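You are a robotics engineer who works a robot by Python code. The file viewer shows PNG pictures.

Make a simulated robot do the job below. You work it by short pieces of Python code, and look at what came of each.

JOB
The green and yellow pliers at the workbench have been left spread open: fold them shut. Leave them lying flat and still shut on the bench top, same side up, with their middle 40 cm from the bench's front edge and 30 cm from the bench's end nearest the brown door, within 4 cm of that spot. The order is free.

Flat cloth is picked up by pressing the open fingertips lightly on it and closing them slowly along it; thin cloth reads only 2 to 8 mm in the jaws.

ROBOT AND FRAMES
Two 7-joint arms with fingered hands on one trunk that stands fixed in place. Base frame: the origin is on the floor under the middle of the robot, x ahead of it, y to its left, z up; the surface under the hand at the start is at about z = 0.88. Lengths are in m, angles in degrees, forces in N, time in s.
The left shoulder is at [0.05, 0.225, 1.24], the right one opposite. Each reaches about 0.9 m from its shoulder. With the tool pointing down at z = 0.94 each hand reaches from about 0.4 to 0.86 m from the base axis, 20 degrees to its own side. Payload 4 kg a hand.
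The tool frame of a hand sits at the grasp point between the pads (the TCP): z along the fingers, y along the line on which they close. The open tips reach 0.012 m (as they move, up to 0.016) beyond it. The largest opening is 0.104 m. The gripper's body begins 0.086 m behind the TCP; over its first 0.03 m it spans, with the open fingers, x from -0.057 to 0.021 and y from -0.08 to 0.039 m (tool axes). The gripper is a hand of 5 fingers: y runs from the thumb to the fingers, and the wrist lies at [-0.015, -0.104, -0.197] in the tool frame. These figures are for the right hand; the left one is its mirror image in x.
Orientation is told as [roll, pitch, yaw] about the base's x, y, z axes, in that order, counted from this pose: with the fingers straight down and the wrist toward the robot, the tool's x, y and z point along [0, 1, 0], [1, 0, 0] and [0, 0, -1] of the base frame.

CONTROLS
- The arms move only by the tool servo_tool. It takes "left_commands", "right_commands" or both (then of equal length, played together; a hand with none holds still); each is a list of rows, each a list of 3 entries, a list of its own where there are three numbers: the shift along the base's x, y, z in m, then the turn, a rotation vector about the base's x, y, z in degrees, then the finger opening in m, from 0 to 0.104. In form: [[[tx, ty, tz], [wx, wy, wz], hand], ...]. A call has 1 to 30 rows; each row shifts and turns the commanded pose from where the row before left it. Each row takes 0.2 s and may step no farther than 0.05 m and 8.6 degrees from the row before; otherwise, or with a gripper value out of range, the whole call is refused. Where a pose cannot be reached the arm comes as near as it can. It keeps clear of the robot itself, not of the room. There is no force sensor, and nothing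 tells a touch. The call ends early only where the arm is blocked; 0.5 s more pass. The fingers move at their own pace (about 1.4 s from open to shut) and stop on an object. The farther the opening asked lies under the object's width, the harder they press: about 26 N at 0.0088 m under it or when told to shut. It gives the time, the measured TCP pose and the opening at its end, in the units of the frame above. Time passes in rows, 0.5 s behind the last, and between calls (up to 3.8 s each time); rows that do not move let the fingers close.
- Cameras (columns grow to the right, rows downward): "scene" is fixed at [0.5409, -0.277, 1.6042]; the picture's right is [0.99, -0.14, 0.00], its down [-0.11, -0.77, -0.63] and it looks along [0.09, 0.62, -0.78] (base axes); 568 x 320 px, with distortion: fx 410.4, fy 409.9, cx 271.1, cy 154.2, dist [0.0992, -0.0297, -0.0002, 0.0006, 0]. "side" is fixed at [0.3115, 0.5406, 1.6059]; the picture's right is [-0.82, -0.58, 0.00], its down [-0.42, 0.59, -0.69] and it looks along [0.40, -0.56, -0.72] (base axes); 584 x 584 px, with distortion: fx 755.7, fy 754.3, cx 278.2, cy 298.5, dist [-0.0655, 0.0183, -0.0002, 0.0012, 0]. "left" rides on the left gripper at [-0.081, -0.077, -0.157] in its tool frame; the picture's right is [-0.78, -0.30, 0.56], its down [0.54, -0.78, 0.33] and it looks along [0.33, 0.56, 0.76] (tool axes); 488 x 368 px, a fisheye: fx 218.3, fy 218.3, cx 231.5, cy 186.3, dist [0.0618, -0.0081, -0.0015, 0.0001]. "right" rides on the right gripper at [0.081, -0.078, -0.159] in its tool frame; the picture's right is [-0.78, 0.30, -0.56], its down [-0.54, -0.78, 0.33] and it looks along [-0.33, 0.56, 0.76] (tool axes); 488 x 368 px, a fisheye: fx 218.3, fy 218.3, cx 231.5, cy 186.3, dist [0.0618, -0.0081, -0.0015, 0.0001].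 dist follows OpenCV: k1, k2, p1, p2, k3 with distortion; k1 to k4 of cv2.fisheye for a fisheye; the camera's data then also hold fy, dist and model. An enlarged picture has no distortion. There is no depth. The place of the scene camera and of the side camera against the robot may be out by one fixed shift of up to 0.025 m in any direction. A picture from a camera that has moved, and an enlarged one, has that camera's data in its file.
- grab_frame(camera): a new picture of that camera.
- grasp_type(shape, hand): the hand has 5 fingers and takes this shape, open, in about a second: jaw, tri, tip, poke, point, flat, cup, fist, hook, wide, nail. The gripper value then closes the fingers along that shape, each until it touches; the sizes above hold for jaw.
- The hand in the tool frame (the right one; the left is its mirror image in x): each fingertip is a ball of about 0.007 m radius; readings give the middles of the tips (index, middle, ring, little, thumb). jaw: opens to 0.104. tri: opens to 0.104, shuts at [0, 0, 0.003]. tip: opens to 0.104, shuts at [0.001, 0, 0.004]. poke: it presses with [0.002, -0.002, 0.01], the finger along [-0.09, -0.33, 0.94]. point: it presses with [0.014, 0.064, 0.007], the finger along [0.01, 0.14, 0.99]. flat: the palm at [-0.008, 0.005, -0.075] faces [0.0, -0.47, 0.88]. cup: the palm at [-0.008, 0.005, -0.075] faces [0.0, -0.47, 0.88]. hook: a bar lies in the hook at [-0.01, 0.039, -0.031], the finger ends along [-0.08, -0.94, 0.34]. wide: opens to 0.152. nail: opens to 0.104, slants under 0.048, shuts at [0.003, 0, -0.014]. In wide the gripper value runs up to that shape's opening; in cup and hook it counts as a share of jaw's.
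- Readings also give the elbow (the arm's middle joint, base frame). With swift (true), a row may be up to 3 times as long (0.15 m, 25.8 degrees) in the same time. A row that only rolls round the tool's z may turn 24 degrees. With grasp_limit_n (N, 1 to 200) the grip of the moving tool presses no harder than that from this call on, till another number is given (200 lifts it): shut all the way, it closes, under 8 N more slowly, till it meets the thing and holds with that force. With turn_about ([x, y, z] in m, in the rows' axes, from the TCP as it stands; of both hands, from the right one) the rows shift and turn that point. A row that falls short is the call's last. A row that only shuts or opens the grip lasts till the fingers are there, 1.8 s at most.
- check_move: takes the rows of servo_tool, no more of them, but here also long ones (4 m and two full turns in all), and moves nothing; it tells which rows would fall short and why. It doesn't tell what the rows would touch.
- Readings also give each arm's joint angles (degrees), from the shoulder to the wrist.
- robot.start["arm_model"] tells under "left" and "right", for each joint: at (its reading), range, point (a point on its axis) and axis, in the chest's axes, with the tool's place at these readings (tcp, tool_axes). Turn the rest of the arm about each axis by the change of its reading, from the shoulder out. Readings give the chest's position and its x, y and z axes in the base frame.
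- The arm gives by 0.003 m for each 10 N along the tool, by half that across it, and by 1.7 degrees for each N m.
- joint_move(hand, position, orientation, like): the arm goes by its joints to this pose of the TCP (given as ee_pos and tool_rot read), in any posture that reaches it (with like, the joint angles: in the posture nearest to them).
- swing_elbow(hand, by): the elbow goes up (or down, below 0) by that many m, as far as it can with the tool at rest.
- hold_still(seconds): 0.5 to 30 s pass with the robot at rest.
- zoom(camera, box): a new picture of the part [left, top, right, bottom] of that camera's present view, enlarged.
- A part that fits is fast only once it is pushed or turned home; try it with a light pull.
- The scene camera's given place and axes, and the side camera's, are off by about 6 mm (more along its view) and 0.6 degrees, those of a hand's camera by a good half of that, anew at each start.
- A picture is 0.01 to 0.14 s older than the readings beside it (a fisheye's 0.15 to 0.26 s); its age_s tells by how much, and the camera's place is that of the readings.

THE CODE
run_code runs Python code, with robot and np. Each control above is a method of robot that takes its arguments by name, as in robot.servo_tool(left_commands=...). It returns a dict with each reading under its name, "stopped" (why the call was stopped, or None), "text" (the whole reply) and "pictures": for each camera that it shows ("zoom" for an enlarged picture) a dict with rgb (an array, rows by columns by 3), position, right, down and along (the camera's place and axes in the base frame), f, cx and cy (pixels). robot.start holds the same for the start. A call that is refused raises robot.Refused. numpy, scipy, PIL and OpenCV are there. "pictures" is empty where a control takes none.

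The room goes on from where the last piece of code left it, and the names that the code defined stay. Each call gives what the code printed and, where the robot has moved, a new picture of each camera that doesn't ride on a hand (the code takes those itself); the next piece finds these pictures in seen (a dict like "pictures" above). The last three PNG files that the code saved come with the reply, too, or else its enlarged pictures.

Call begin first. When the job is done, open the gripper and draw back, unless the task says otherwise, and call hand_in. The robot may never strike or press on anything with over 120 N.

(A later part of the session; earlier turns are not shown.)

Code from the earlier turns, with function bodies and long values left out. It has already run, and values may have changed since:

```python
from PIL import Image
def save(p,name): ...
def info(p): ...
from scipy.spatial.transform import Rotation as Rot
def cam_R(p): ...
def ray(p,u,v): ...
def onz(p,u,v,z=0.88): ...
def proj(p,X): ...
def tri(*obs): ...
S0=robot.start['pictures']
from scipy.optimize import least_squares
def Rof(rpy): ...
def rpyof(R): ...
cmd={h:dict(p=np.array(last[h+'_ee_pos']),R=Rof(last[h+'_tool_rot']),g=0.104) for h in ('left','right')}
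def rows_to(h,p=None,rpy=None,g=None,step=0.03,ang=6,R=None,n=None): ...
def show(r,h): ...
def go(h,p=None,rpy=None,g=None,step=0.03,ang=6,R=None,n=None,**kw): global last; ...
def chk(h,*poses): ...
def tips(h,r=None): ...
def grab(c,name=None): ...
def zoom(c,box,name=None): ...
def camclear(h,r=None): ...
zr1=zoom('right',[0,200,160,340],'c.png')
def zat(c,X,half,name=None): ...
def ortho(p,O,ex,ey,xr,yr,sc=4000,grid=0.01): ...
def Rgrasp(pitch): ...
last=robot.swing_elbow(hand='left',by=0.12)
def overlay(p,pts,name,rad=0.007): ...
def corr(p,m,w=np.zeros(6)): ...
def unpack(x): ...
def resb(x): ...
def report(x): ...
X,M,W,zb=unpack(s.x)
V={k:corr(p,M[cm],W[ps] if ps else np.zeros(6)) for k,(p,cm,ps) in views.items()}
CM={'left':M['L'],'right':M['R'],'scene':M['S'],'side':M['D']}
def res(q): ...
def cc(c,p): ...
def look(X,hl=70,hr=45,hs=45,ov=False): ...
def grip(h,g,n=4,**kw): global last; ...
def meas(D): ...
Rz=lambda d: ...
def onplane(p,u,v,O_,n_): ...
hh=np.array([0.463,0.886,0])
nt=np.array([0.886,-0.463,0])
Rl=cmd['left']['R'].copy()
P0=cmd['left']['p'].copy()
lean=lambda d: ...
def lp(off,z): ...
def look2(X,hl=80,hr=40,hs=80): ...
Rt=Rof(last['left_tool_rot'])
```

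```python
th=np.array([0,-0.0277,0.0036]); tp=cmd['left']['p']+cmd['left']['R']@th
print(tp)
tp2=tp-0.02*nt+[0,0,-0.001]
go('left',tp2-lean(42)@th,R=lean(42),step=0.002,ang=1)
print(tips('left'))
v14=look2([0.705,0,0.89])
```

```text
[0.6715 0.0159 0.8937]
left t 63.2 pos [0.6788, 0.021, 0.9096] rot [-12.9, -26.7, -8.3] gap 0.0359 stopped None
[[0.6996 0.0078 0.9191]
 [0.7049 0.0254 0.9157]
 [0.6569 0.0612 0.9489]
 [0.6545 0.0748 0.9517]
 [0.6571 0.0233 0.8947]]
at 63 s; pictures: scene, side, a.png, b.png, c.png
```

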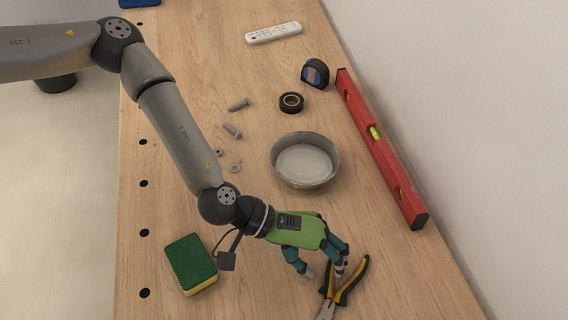

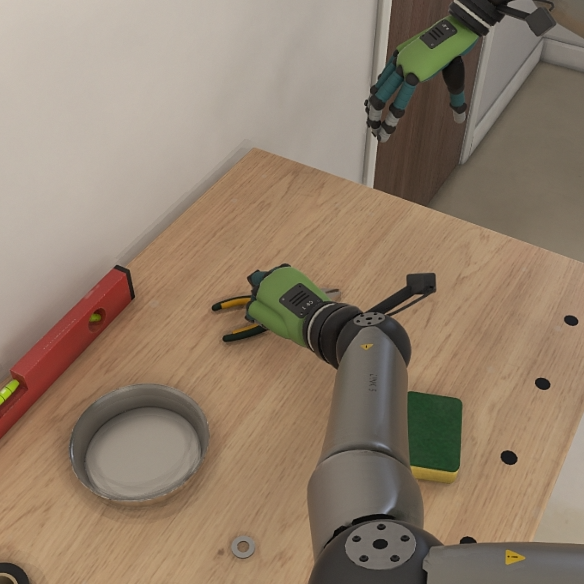

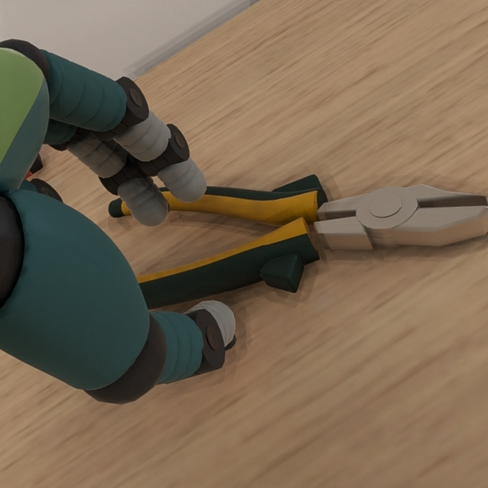

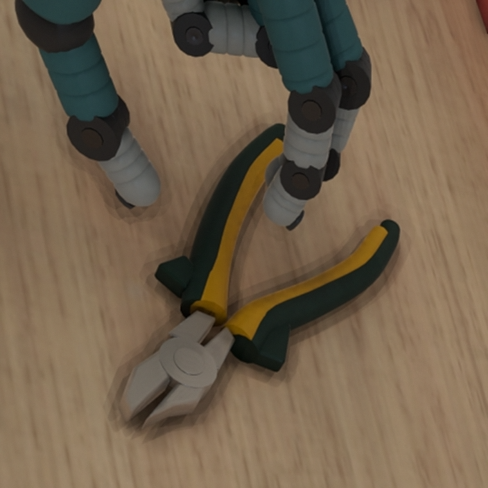

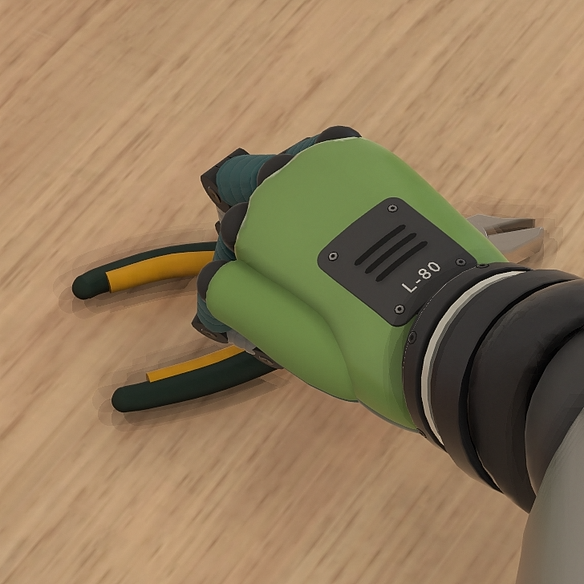

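```python
go('left',cmd['left']['p']+[0,0,0.05],step=0.01)
go('left',[0.70,0.03,0.98],[0,-3,-22],g=0.104,step=0.01,ang=4)
print(last['left_fingertips'],last['left_elbow'],camclear('left'))
Xc=[0.71,0.0,0.888]
a=cc('left',zat('left',Xc,75));b=cc('right',zat('right',Xc,50));c=cc('scene',zat('scene',Xc,50))
ez=np.array([1.,0,0]),np.array([0,1.,0])
for p,nm in ((a,'a.png'),(b,'b.png'),(c,'c.png')):
    Image.fromarray(ortho(p,np.array([0,0,0.890]),ez[0],ez[1],(0.62,0.80),(-0.11,0.10),sc=3500)).save(nm)
v15=(a,b,c)
```

```text
left t 64.9 pos [0.6808, 0.0196, 0.9551] rot [-12.9, -26.3, -8.4] gap 0.0359 stopped None
left t 67.0 pos [0.7014, 0.0278, 0.9794] rot [-0.1, -2.9, -22.2] gap 0.102 stopped None
[[-0.0079, 0.0581, 0.0034], [0.009, 0.0589, 0.0037], [0.0251, -0.0069, -0.0544], [0.0369, -0.0095, -0.0617], [-0.0001, -0.0603, 0.0013]] [0.3879, 0.3001, 1.2971] 0.10744766167767444
at 67 s; pictures: scene, side, a.png, b.png, c.png
```

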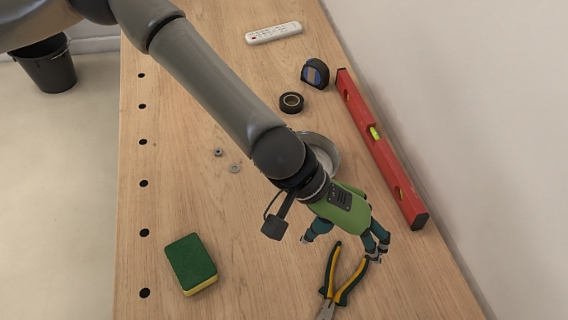

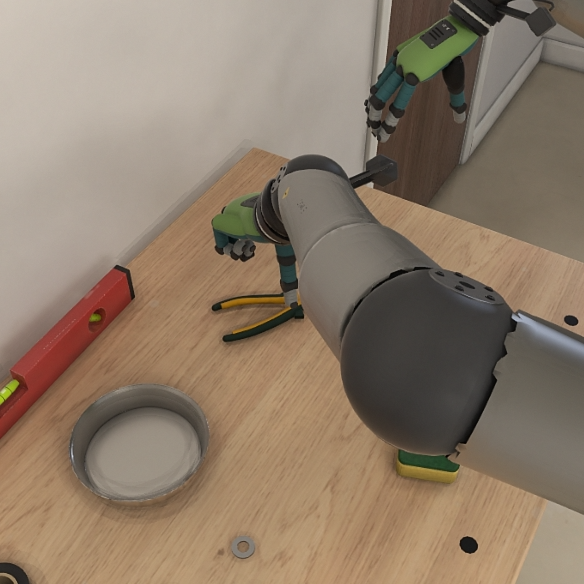

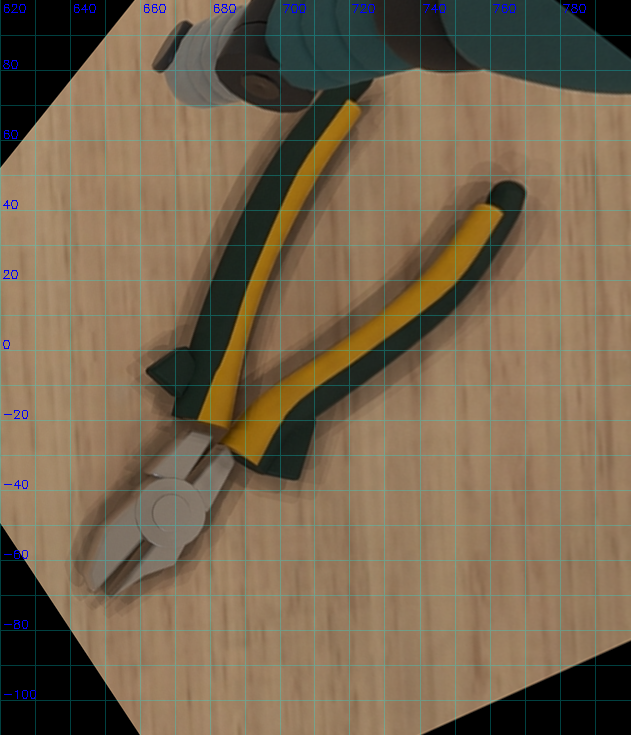

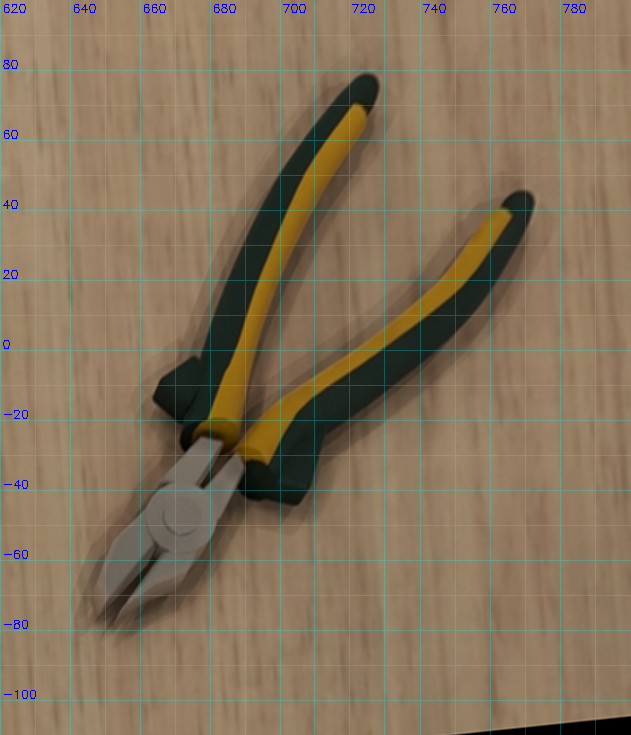

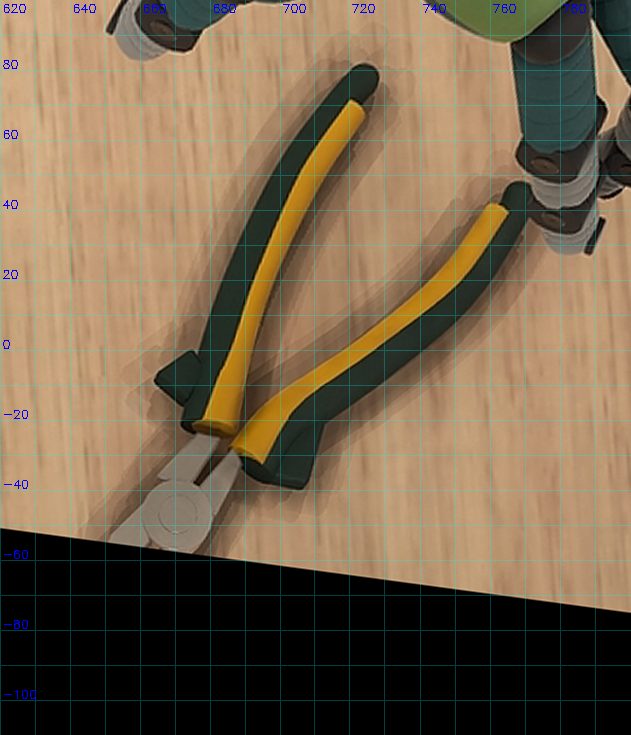

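```python
Vr=V['r1'];Vz=corr(zr1,CM['right'],W['q1'])
front=[onz(Vz,u,v,zb) for u,v in [(301,161),(0,40),(150,100)]]+[onz(V['sc'],u,v,zb) for u,v in [(113,315),(118,190),(120,60)]]+[onz(V['sd'],u,v,zb) for u,v in [(583,455),(540,540)]]
end=[onz(Vz,301,161,zb),onz(Vz,424,0,zb),onz(Vr,160,205,zb),onz(Vr,231,108,zb)]+[onz(V['sd'],u,v,zb) for u,v in [(253,148),(365,184),(470,221),(583,262)]]
front=np.array(front);end=np.array(end)
pf=np.polyfit(front[:,1],front[:,0],1);pe=np.polyfit(end[:,0],end[:,1],1)
print(pf,front[:,0]-np.polyval(pf,front[:,1]));print(pe,end[:,1]-np.polyval(pe,end[:,0]))
dfront=lambda P:(P[0]-np.polyval(pf,P[1]))/np.hypot(1,pf[0]); dend=lambda P:(P[1]-np.polyval(pe,P[0]))/np.hypot(1,pe[0])
TG=least_squares(lambda P:[dfront(P)-0.4,dend(P)-0.3],[0.7,0]).x;print('target',TG)
ax=np.array([0.575,0.818,0]);sdv=np.array([0.818,-0.575,0]);piv=np.array([0.670,-0.048,0])
G2=piv+0.097*ax+0.001*sdv
rp2=[0,0,-35.1]
chk('left',([G2[0],G2[1],0.93],rp2),([G2[0],G2[1],0.894],rp2),([G2[0]+0.012,G2[1]+0.014,0.894],rp2))
```

```text
[-0.0746  0.3091] [ 0.0047  0.0019  0.0033  0.0039  0.004   0.0021 -0.0148 -0.0051]
[ 0.0771 -0.3553] [ 0.0029  0.0018 -0.003   0.0008  0.0028 -0.0034 -0.0023  0.0004]
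target [0.7102 0.0004]
every row is in reach
left fingertips at the last pose, as now bent (base frame): [[0.784, 0.003, 0.892], [0.794, 0.016, 0.891], [0.75, 0.067, 0.95], [0.756, 0.078, 0.957], [0.692, 0.077, 0.893]]
at 67 s; pictures: scene, side
```

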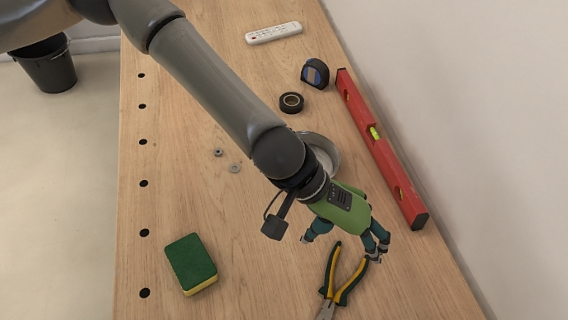

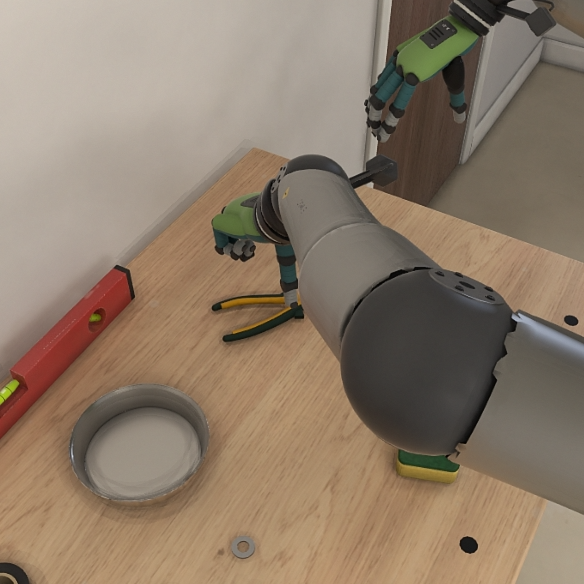

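```python
pf=np.polyfit(front[:6,1],front[:6,0],1)
TG=least_squares(lambda P:[dfront(P)-0.4,dend(P)-0.3],[0.7,0]).x;print('target',TG)
go('left',[G2[0],G2[1],0.925],rp2,g=0.084,step=0.01,ang=3)
go('left',[G2[0],G2[1],0.895],step=0.004)
print(tips('left'),last['left_fingertips'])
v16=look2([0.715,0.01,0.89])
```

```text
target [0.7136 0.0006]
left t 68.8 pos [0.7311, 0.0284, 0.9275] rot [-0.2, 0.1, -35.1] gap 0.083 stopped None
left t 70.8 pos [0.7294, 0.0282, 0.8961] rot [-0.2, 0.1, -35.1] gap 0.0831 stopped None
[[ 0.7649 -0.0063  0.892 ]
 [ 0.7744  0.0074  0.8918]
 [ 0.7384  0.0528  0.9504]
 [ 0.7431  0.064   0.9577]
 [ 0.6886  0.0574  0.8936]] [[-0.0078, 0.0489, 0.004], [0.0089, 0.0488, 0.0042], [0.0251, -0.0069, -0.0544], [0.0369, -0.0095, -0.0617], [0.0004, -0.0502, 0.0026]]
at 71 s; pictures: scene, side, a.png, b.png, c.png
```

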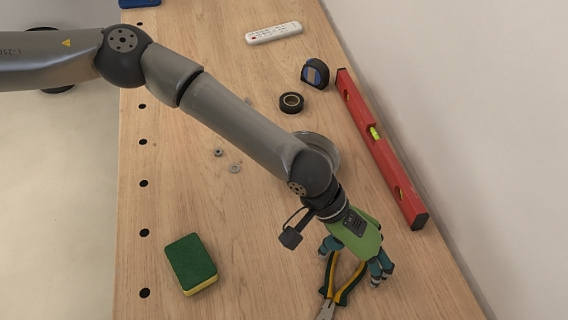

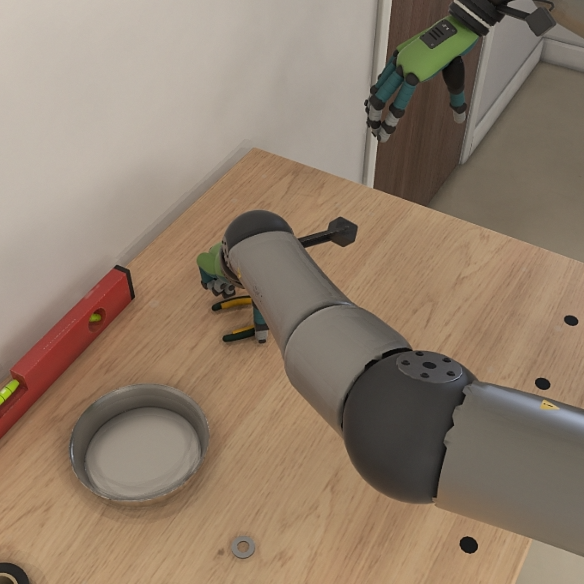

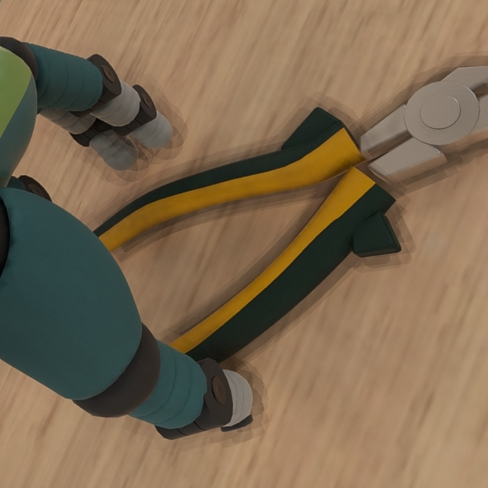

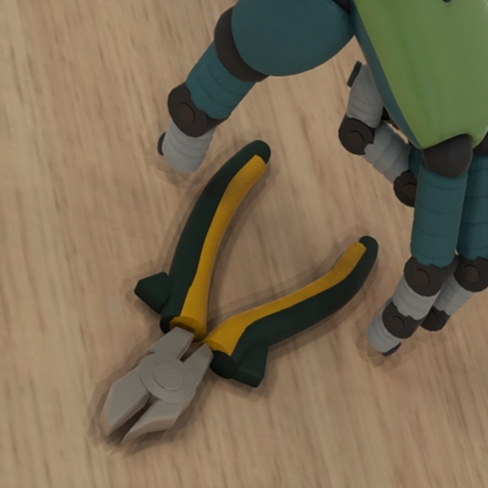

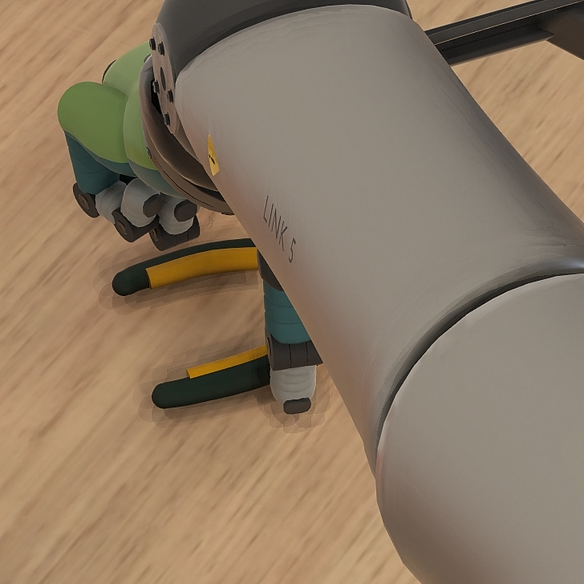

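```python
go('left',[G2[0]-0.001,G2[1]+0.001,0.892],[0,-1,-35.1],step=0.0015)
print(tips('left')[[0,1,4]])
grip('left',0.045,n=10,grasp_limit_n=4)
print(tips('left')[[0,1,4]])
v17=look2([0.705,0.0,0.89])
```

```text
left t 71.7 pos [0.7278, 0.0286, 0.8941] rot [-0.2, -1.1, -35.0] gap 0.0831 stopped None
[[ 0.7634 -0.0059  0.8911]
 [ 0.7729  0.0078  0.8908]
 [ 0.687   0.0577  0.8905]]
left t 74.2 pos [0.728, 0.0286, 0.8943] rot [-0.2, -1.1, -35.0] gap 0.0536 stopped None
[[-0.0082, 0.0339, 0.0041], [0.0094, 0.0353, 0.0037], [0.0255, -0.0058, -0.0625], [0.0372, -0.0072, -0.0687], [0.0003, -0.0326, 0.0027]]
[[0.7511 0.0024 0.8909]
 [0.7624 0.016  0.8912]
 [0.7015 0.0475 0.891 ]]
at 74 s; pictures: scene, side, a.png, b.png, c.png
```

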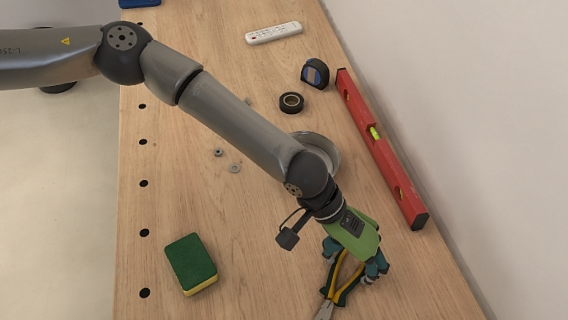

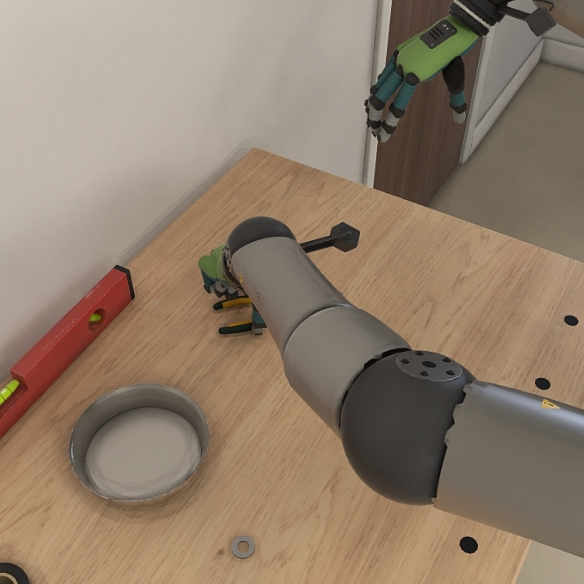

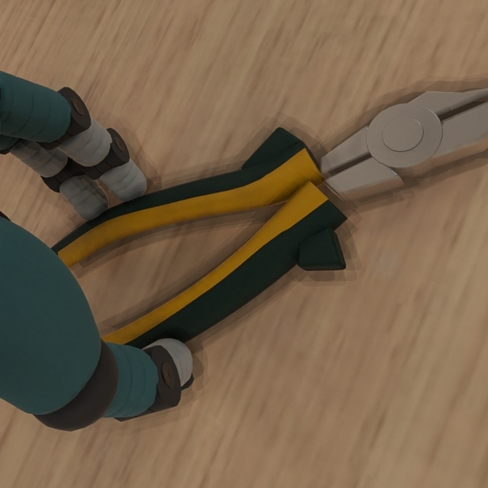

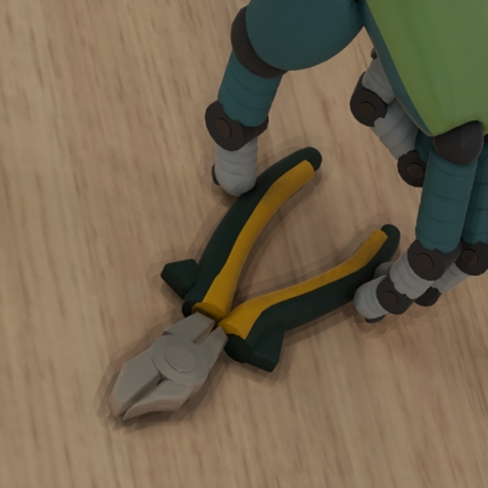

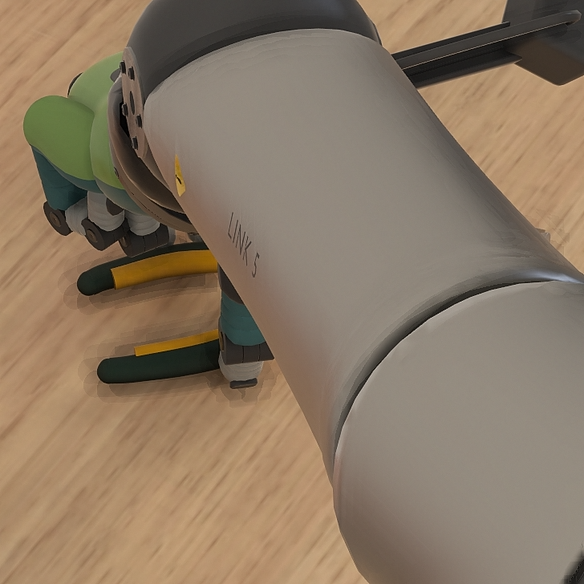

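```python
a,b,d=v17
pv=onz(b,175,358,0.8925);pv2=onz(a,403,134,0.8925);tA=onz(b,313,158,0.887);tB=onz(b,391,235,0.887);jt=onz(b,117,412,0.886)
print(pv,pv2,tA,tB,jt,np.linalg.norm(tA-tB))
axn=(tA+tB)/2-pv;axn[2]=0;axn/=np.linalg.norm(axn)
mid=pv+0.050*axn;print(mid,axn,TG-mid[:2])
dl=np.r_[TG-mid[:2],0]
go('left',cmd['left']['p']+dl,step=0.002)
v18=look2([0.713,0.0,0.89])
```

```text
[ 0.6661 -0.0494  0.8925] [ 0.6657 -0.0467  0.8925] [0.738 0.069 0.887] [0.7695 0.04   0.887 ] [ 0.6465 -0.0704  0.886 ] 0.042790034596013646
[ 0.6983 -0.0111  0.8925] [0.645  0.7642 0.    ] [0.0153 0.0118]
left t 76.6 pos [0.7433, 0.0419, 0.8934] rot [-0.1, -1.0, -34.9] gap 0.0531 stopped None
at 77 s; pictures: scene, side, a.png, b.png, c.png
```

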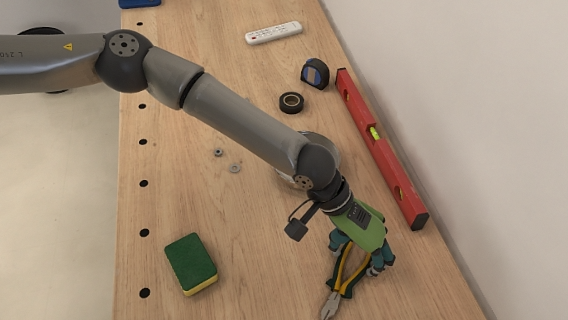

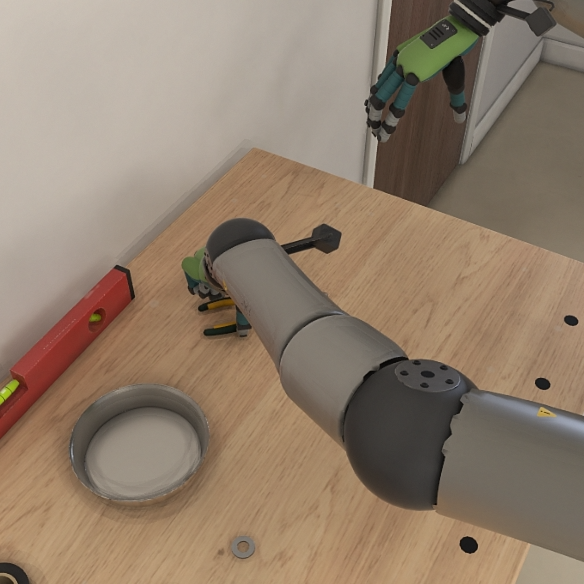

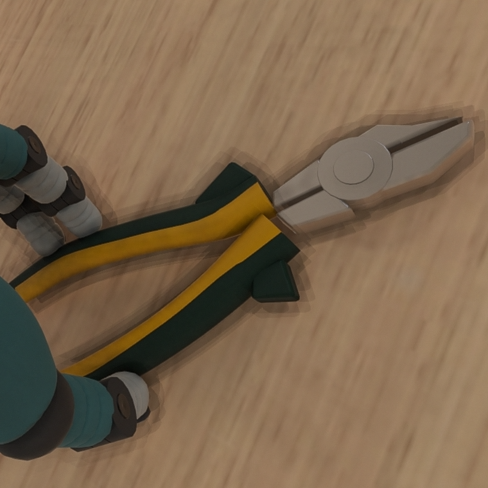

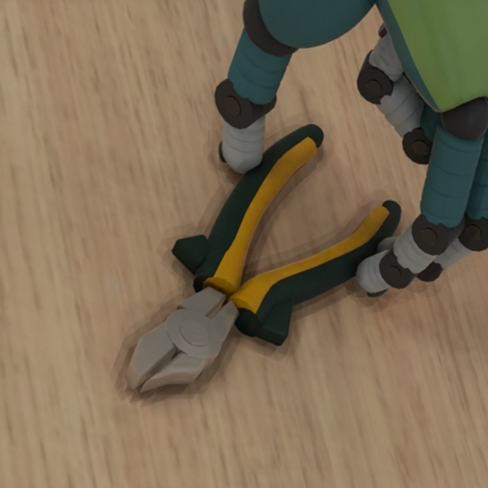

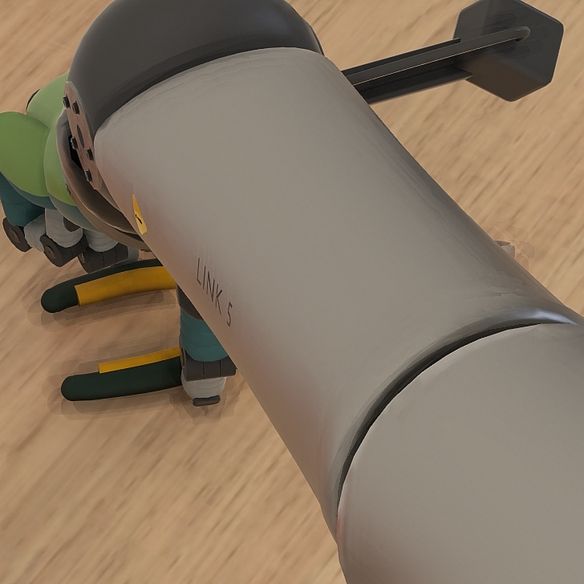

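```python
grip('left',0.08,n=8)
go('left',cmd['left']['p']+[0,0,0.02],step=0.005)
go('left',[0.735,0.06,0.985],[0,-3,-30],g=0.104,step=0.015)
Xc=[0.715,0.003,0.888]
a=cc('left',zat('left',Xc,70));b=cc('right',zat('right',Xc,45));c=cc('scene',zat('scene',Xc,50))
Image.fromarray(ortho(b,np.array([0,0,0.888]),ez[0],ez[1],(0.63,0.82),(-0.09,0.11),sc=3500)).save('a.png')
Image.fromarray(ortho(c,np.array([0,0,0.888]),ez[0],ez[1],(0.63,0.82),(-0.09,0.11),sc=3500)).save('b.png')
zj=zat('left',[0.672,-0.047,0.89],22,'c.png')
v19=(a,b,c)
```

```text
left t 78.9 pos [0.7432, 0.0411, 0.892] rot [-0.2, -1.0, -34.9] gap 0.0815 stopped None
[[-0.0093, 0.0458, 0.0037], [0.0099, 0.047, 0.0026], [0.0251, -0.0068, -0.0548], [0.0363, -0.0078, -0.0626], [0.0002, -0.0486, 0.0028]]
left t 80.2 pos [0.742, 0.0431, 0.9108] rot [-0.2, -0.9, -35.0] gap 0.0818 stopped None
left t 81.9 pos [0.7357, 0.0559, 0.9852] rot [0.2, -2.9, -30.0] gap 0.097 stopped None
at 87 s; pictures: scene, side, a.png, b.png, c.png
```

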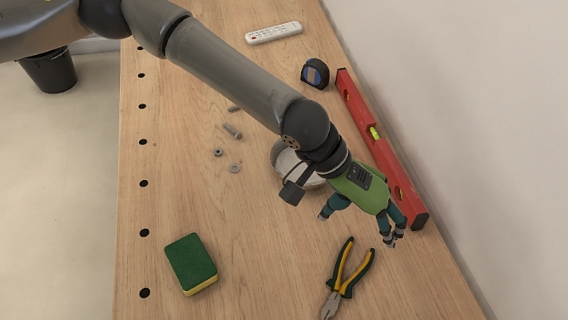

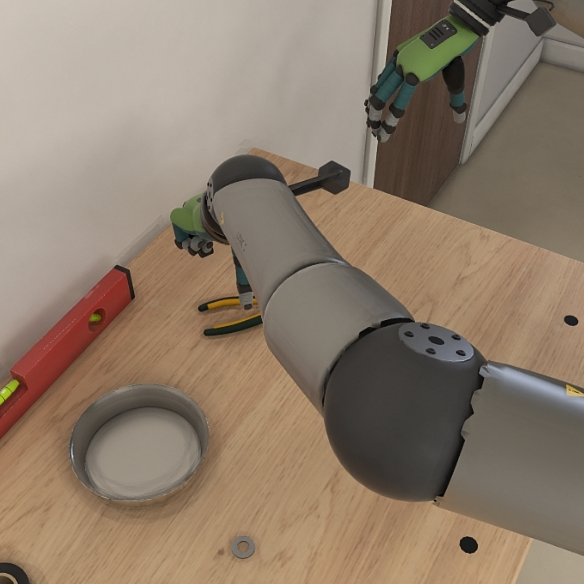

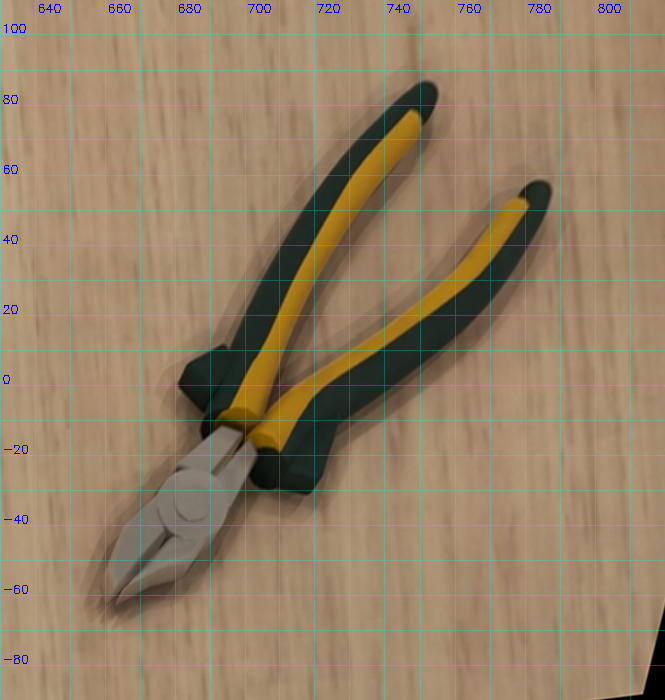

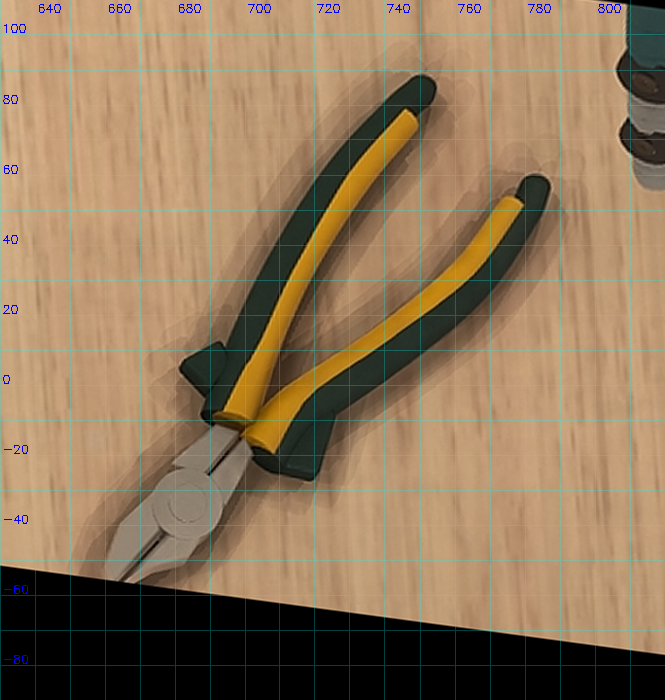

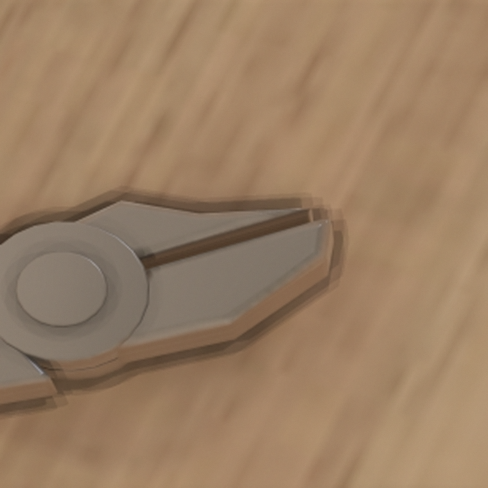

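```python
go('left',[0.66,0.16,1.08],[0,0,-10],step=0.03)
go('left',[0.50,0.43,1.13],[0,0,15],step=0.035)
go('right',[0.55,-0.30,1.12],[0,0,25],step=0.03)
last=robot.hold_still(seconds=5)
sN=grab('scene'); 
im=np.vstack([np.asarray(S0['scene']['rgb']),np.asarray(sN['rgb'])]).astype(np.uint8)
Image.fromarray(im).resize((852,960)).save('a.png')
d=cc('side',zat('side',Xc,75,'b.png'))
o=ortho(d,np.array([0,0,0.888]),ez[0],ez[1],(0.63,0.82),(-0.09,0.11),sc=3500);Image.fromarray(o).save('c.png')
m=np.array([0.715,0.0065]);print('from front',dfront(m),'from end',dend(m))
```

```text
left t 91.0 pos [0.6638, 0.1598, 1.0807] rot [-0.3, -0.1, -10.1] gap 0.097 stopped None
left t 93.7 pos [0.5016, 0.4303, 1.1292] rot [-0.1, 0.3, 15.2] gap 0.097 stopped None
right t 95.4 pos [0.548, -0.2974, 1.1218] rot [0.0, -0.4, 24.7] gap 0.1039 stopped None
from front 0.40181106500992547 from end 0.3057278180689586
at 103 s; pictures: scene, side, a.png, b.png, c.png
```

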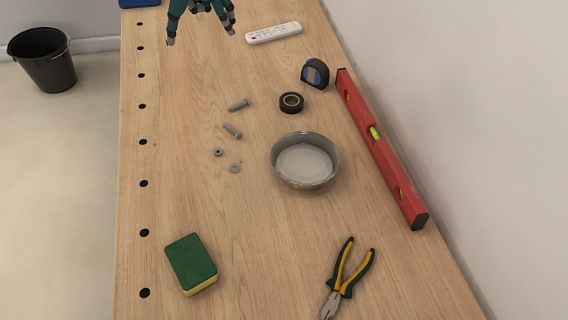

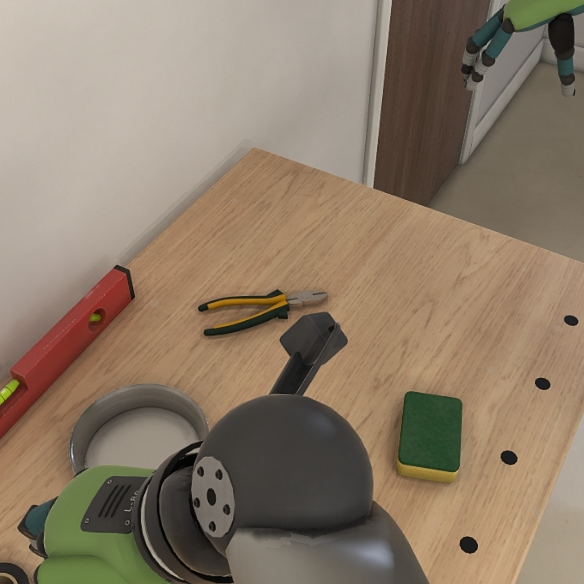

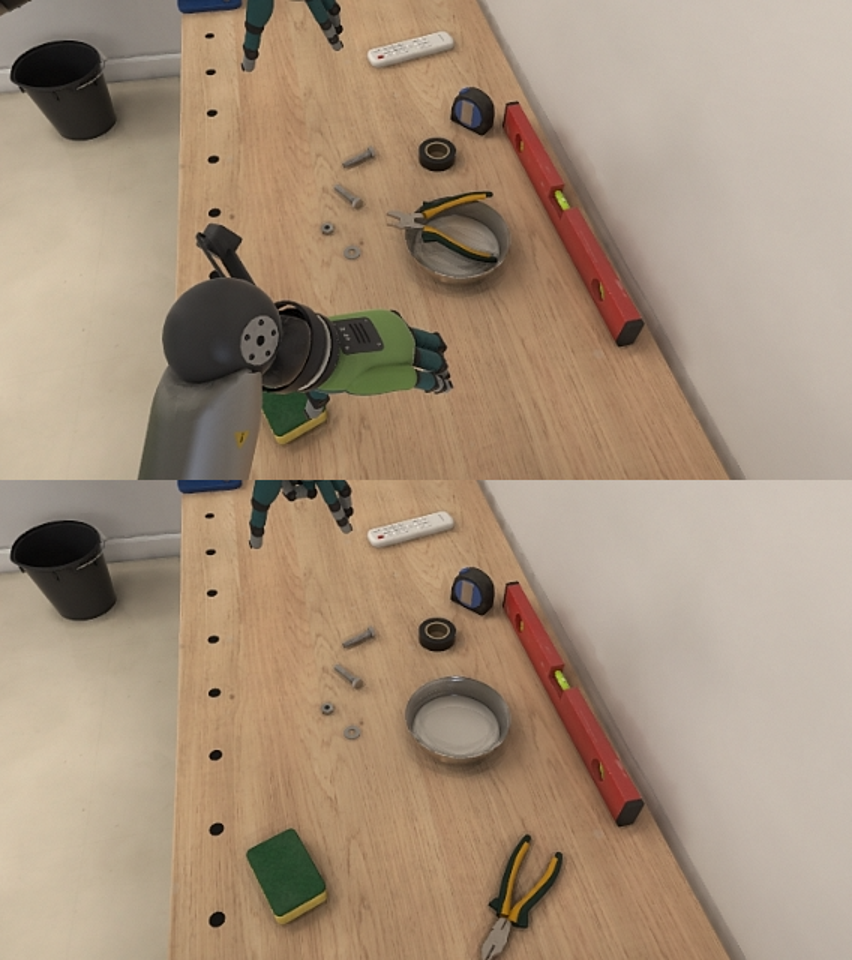

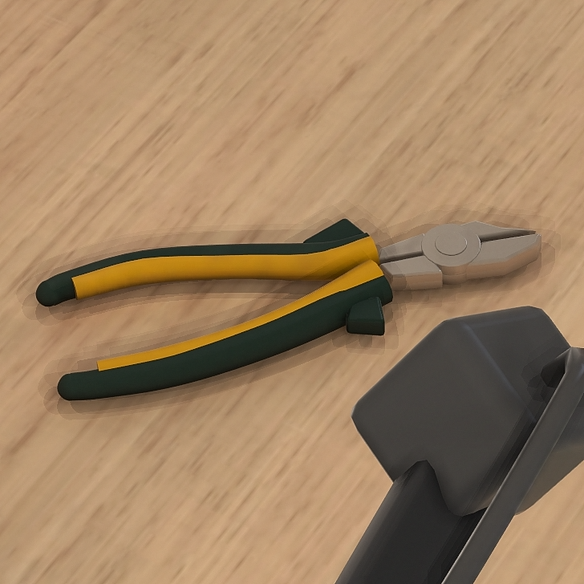

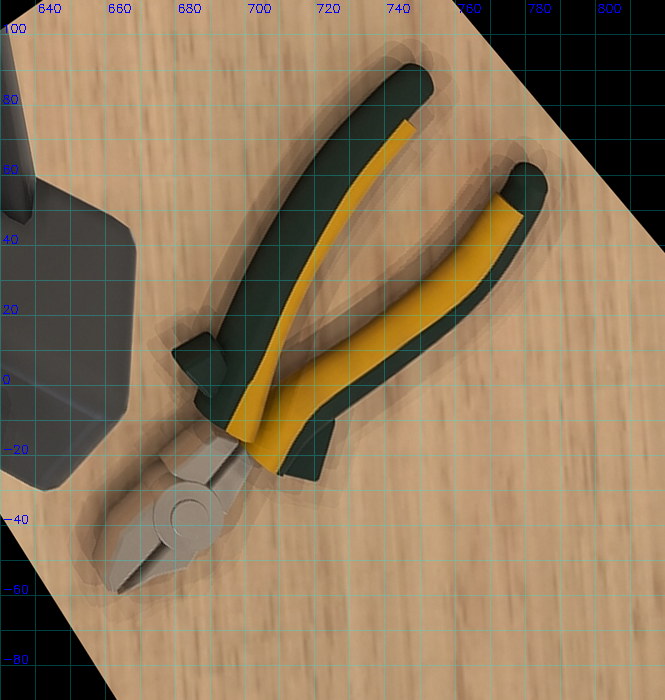

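Request:
hand_in()

```text
Handed in.
```

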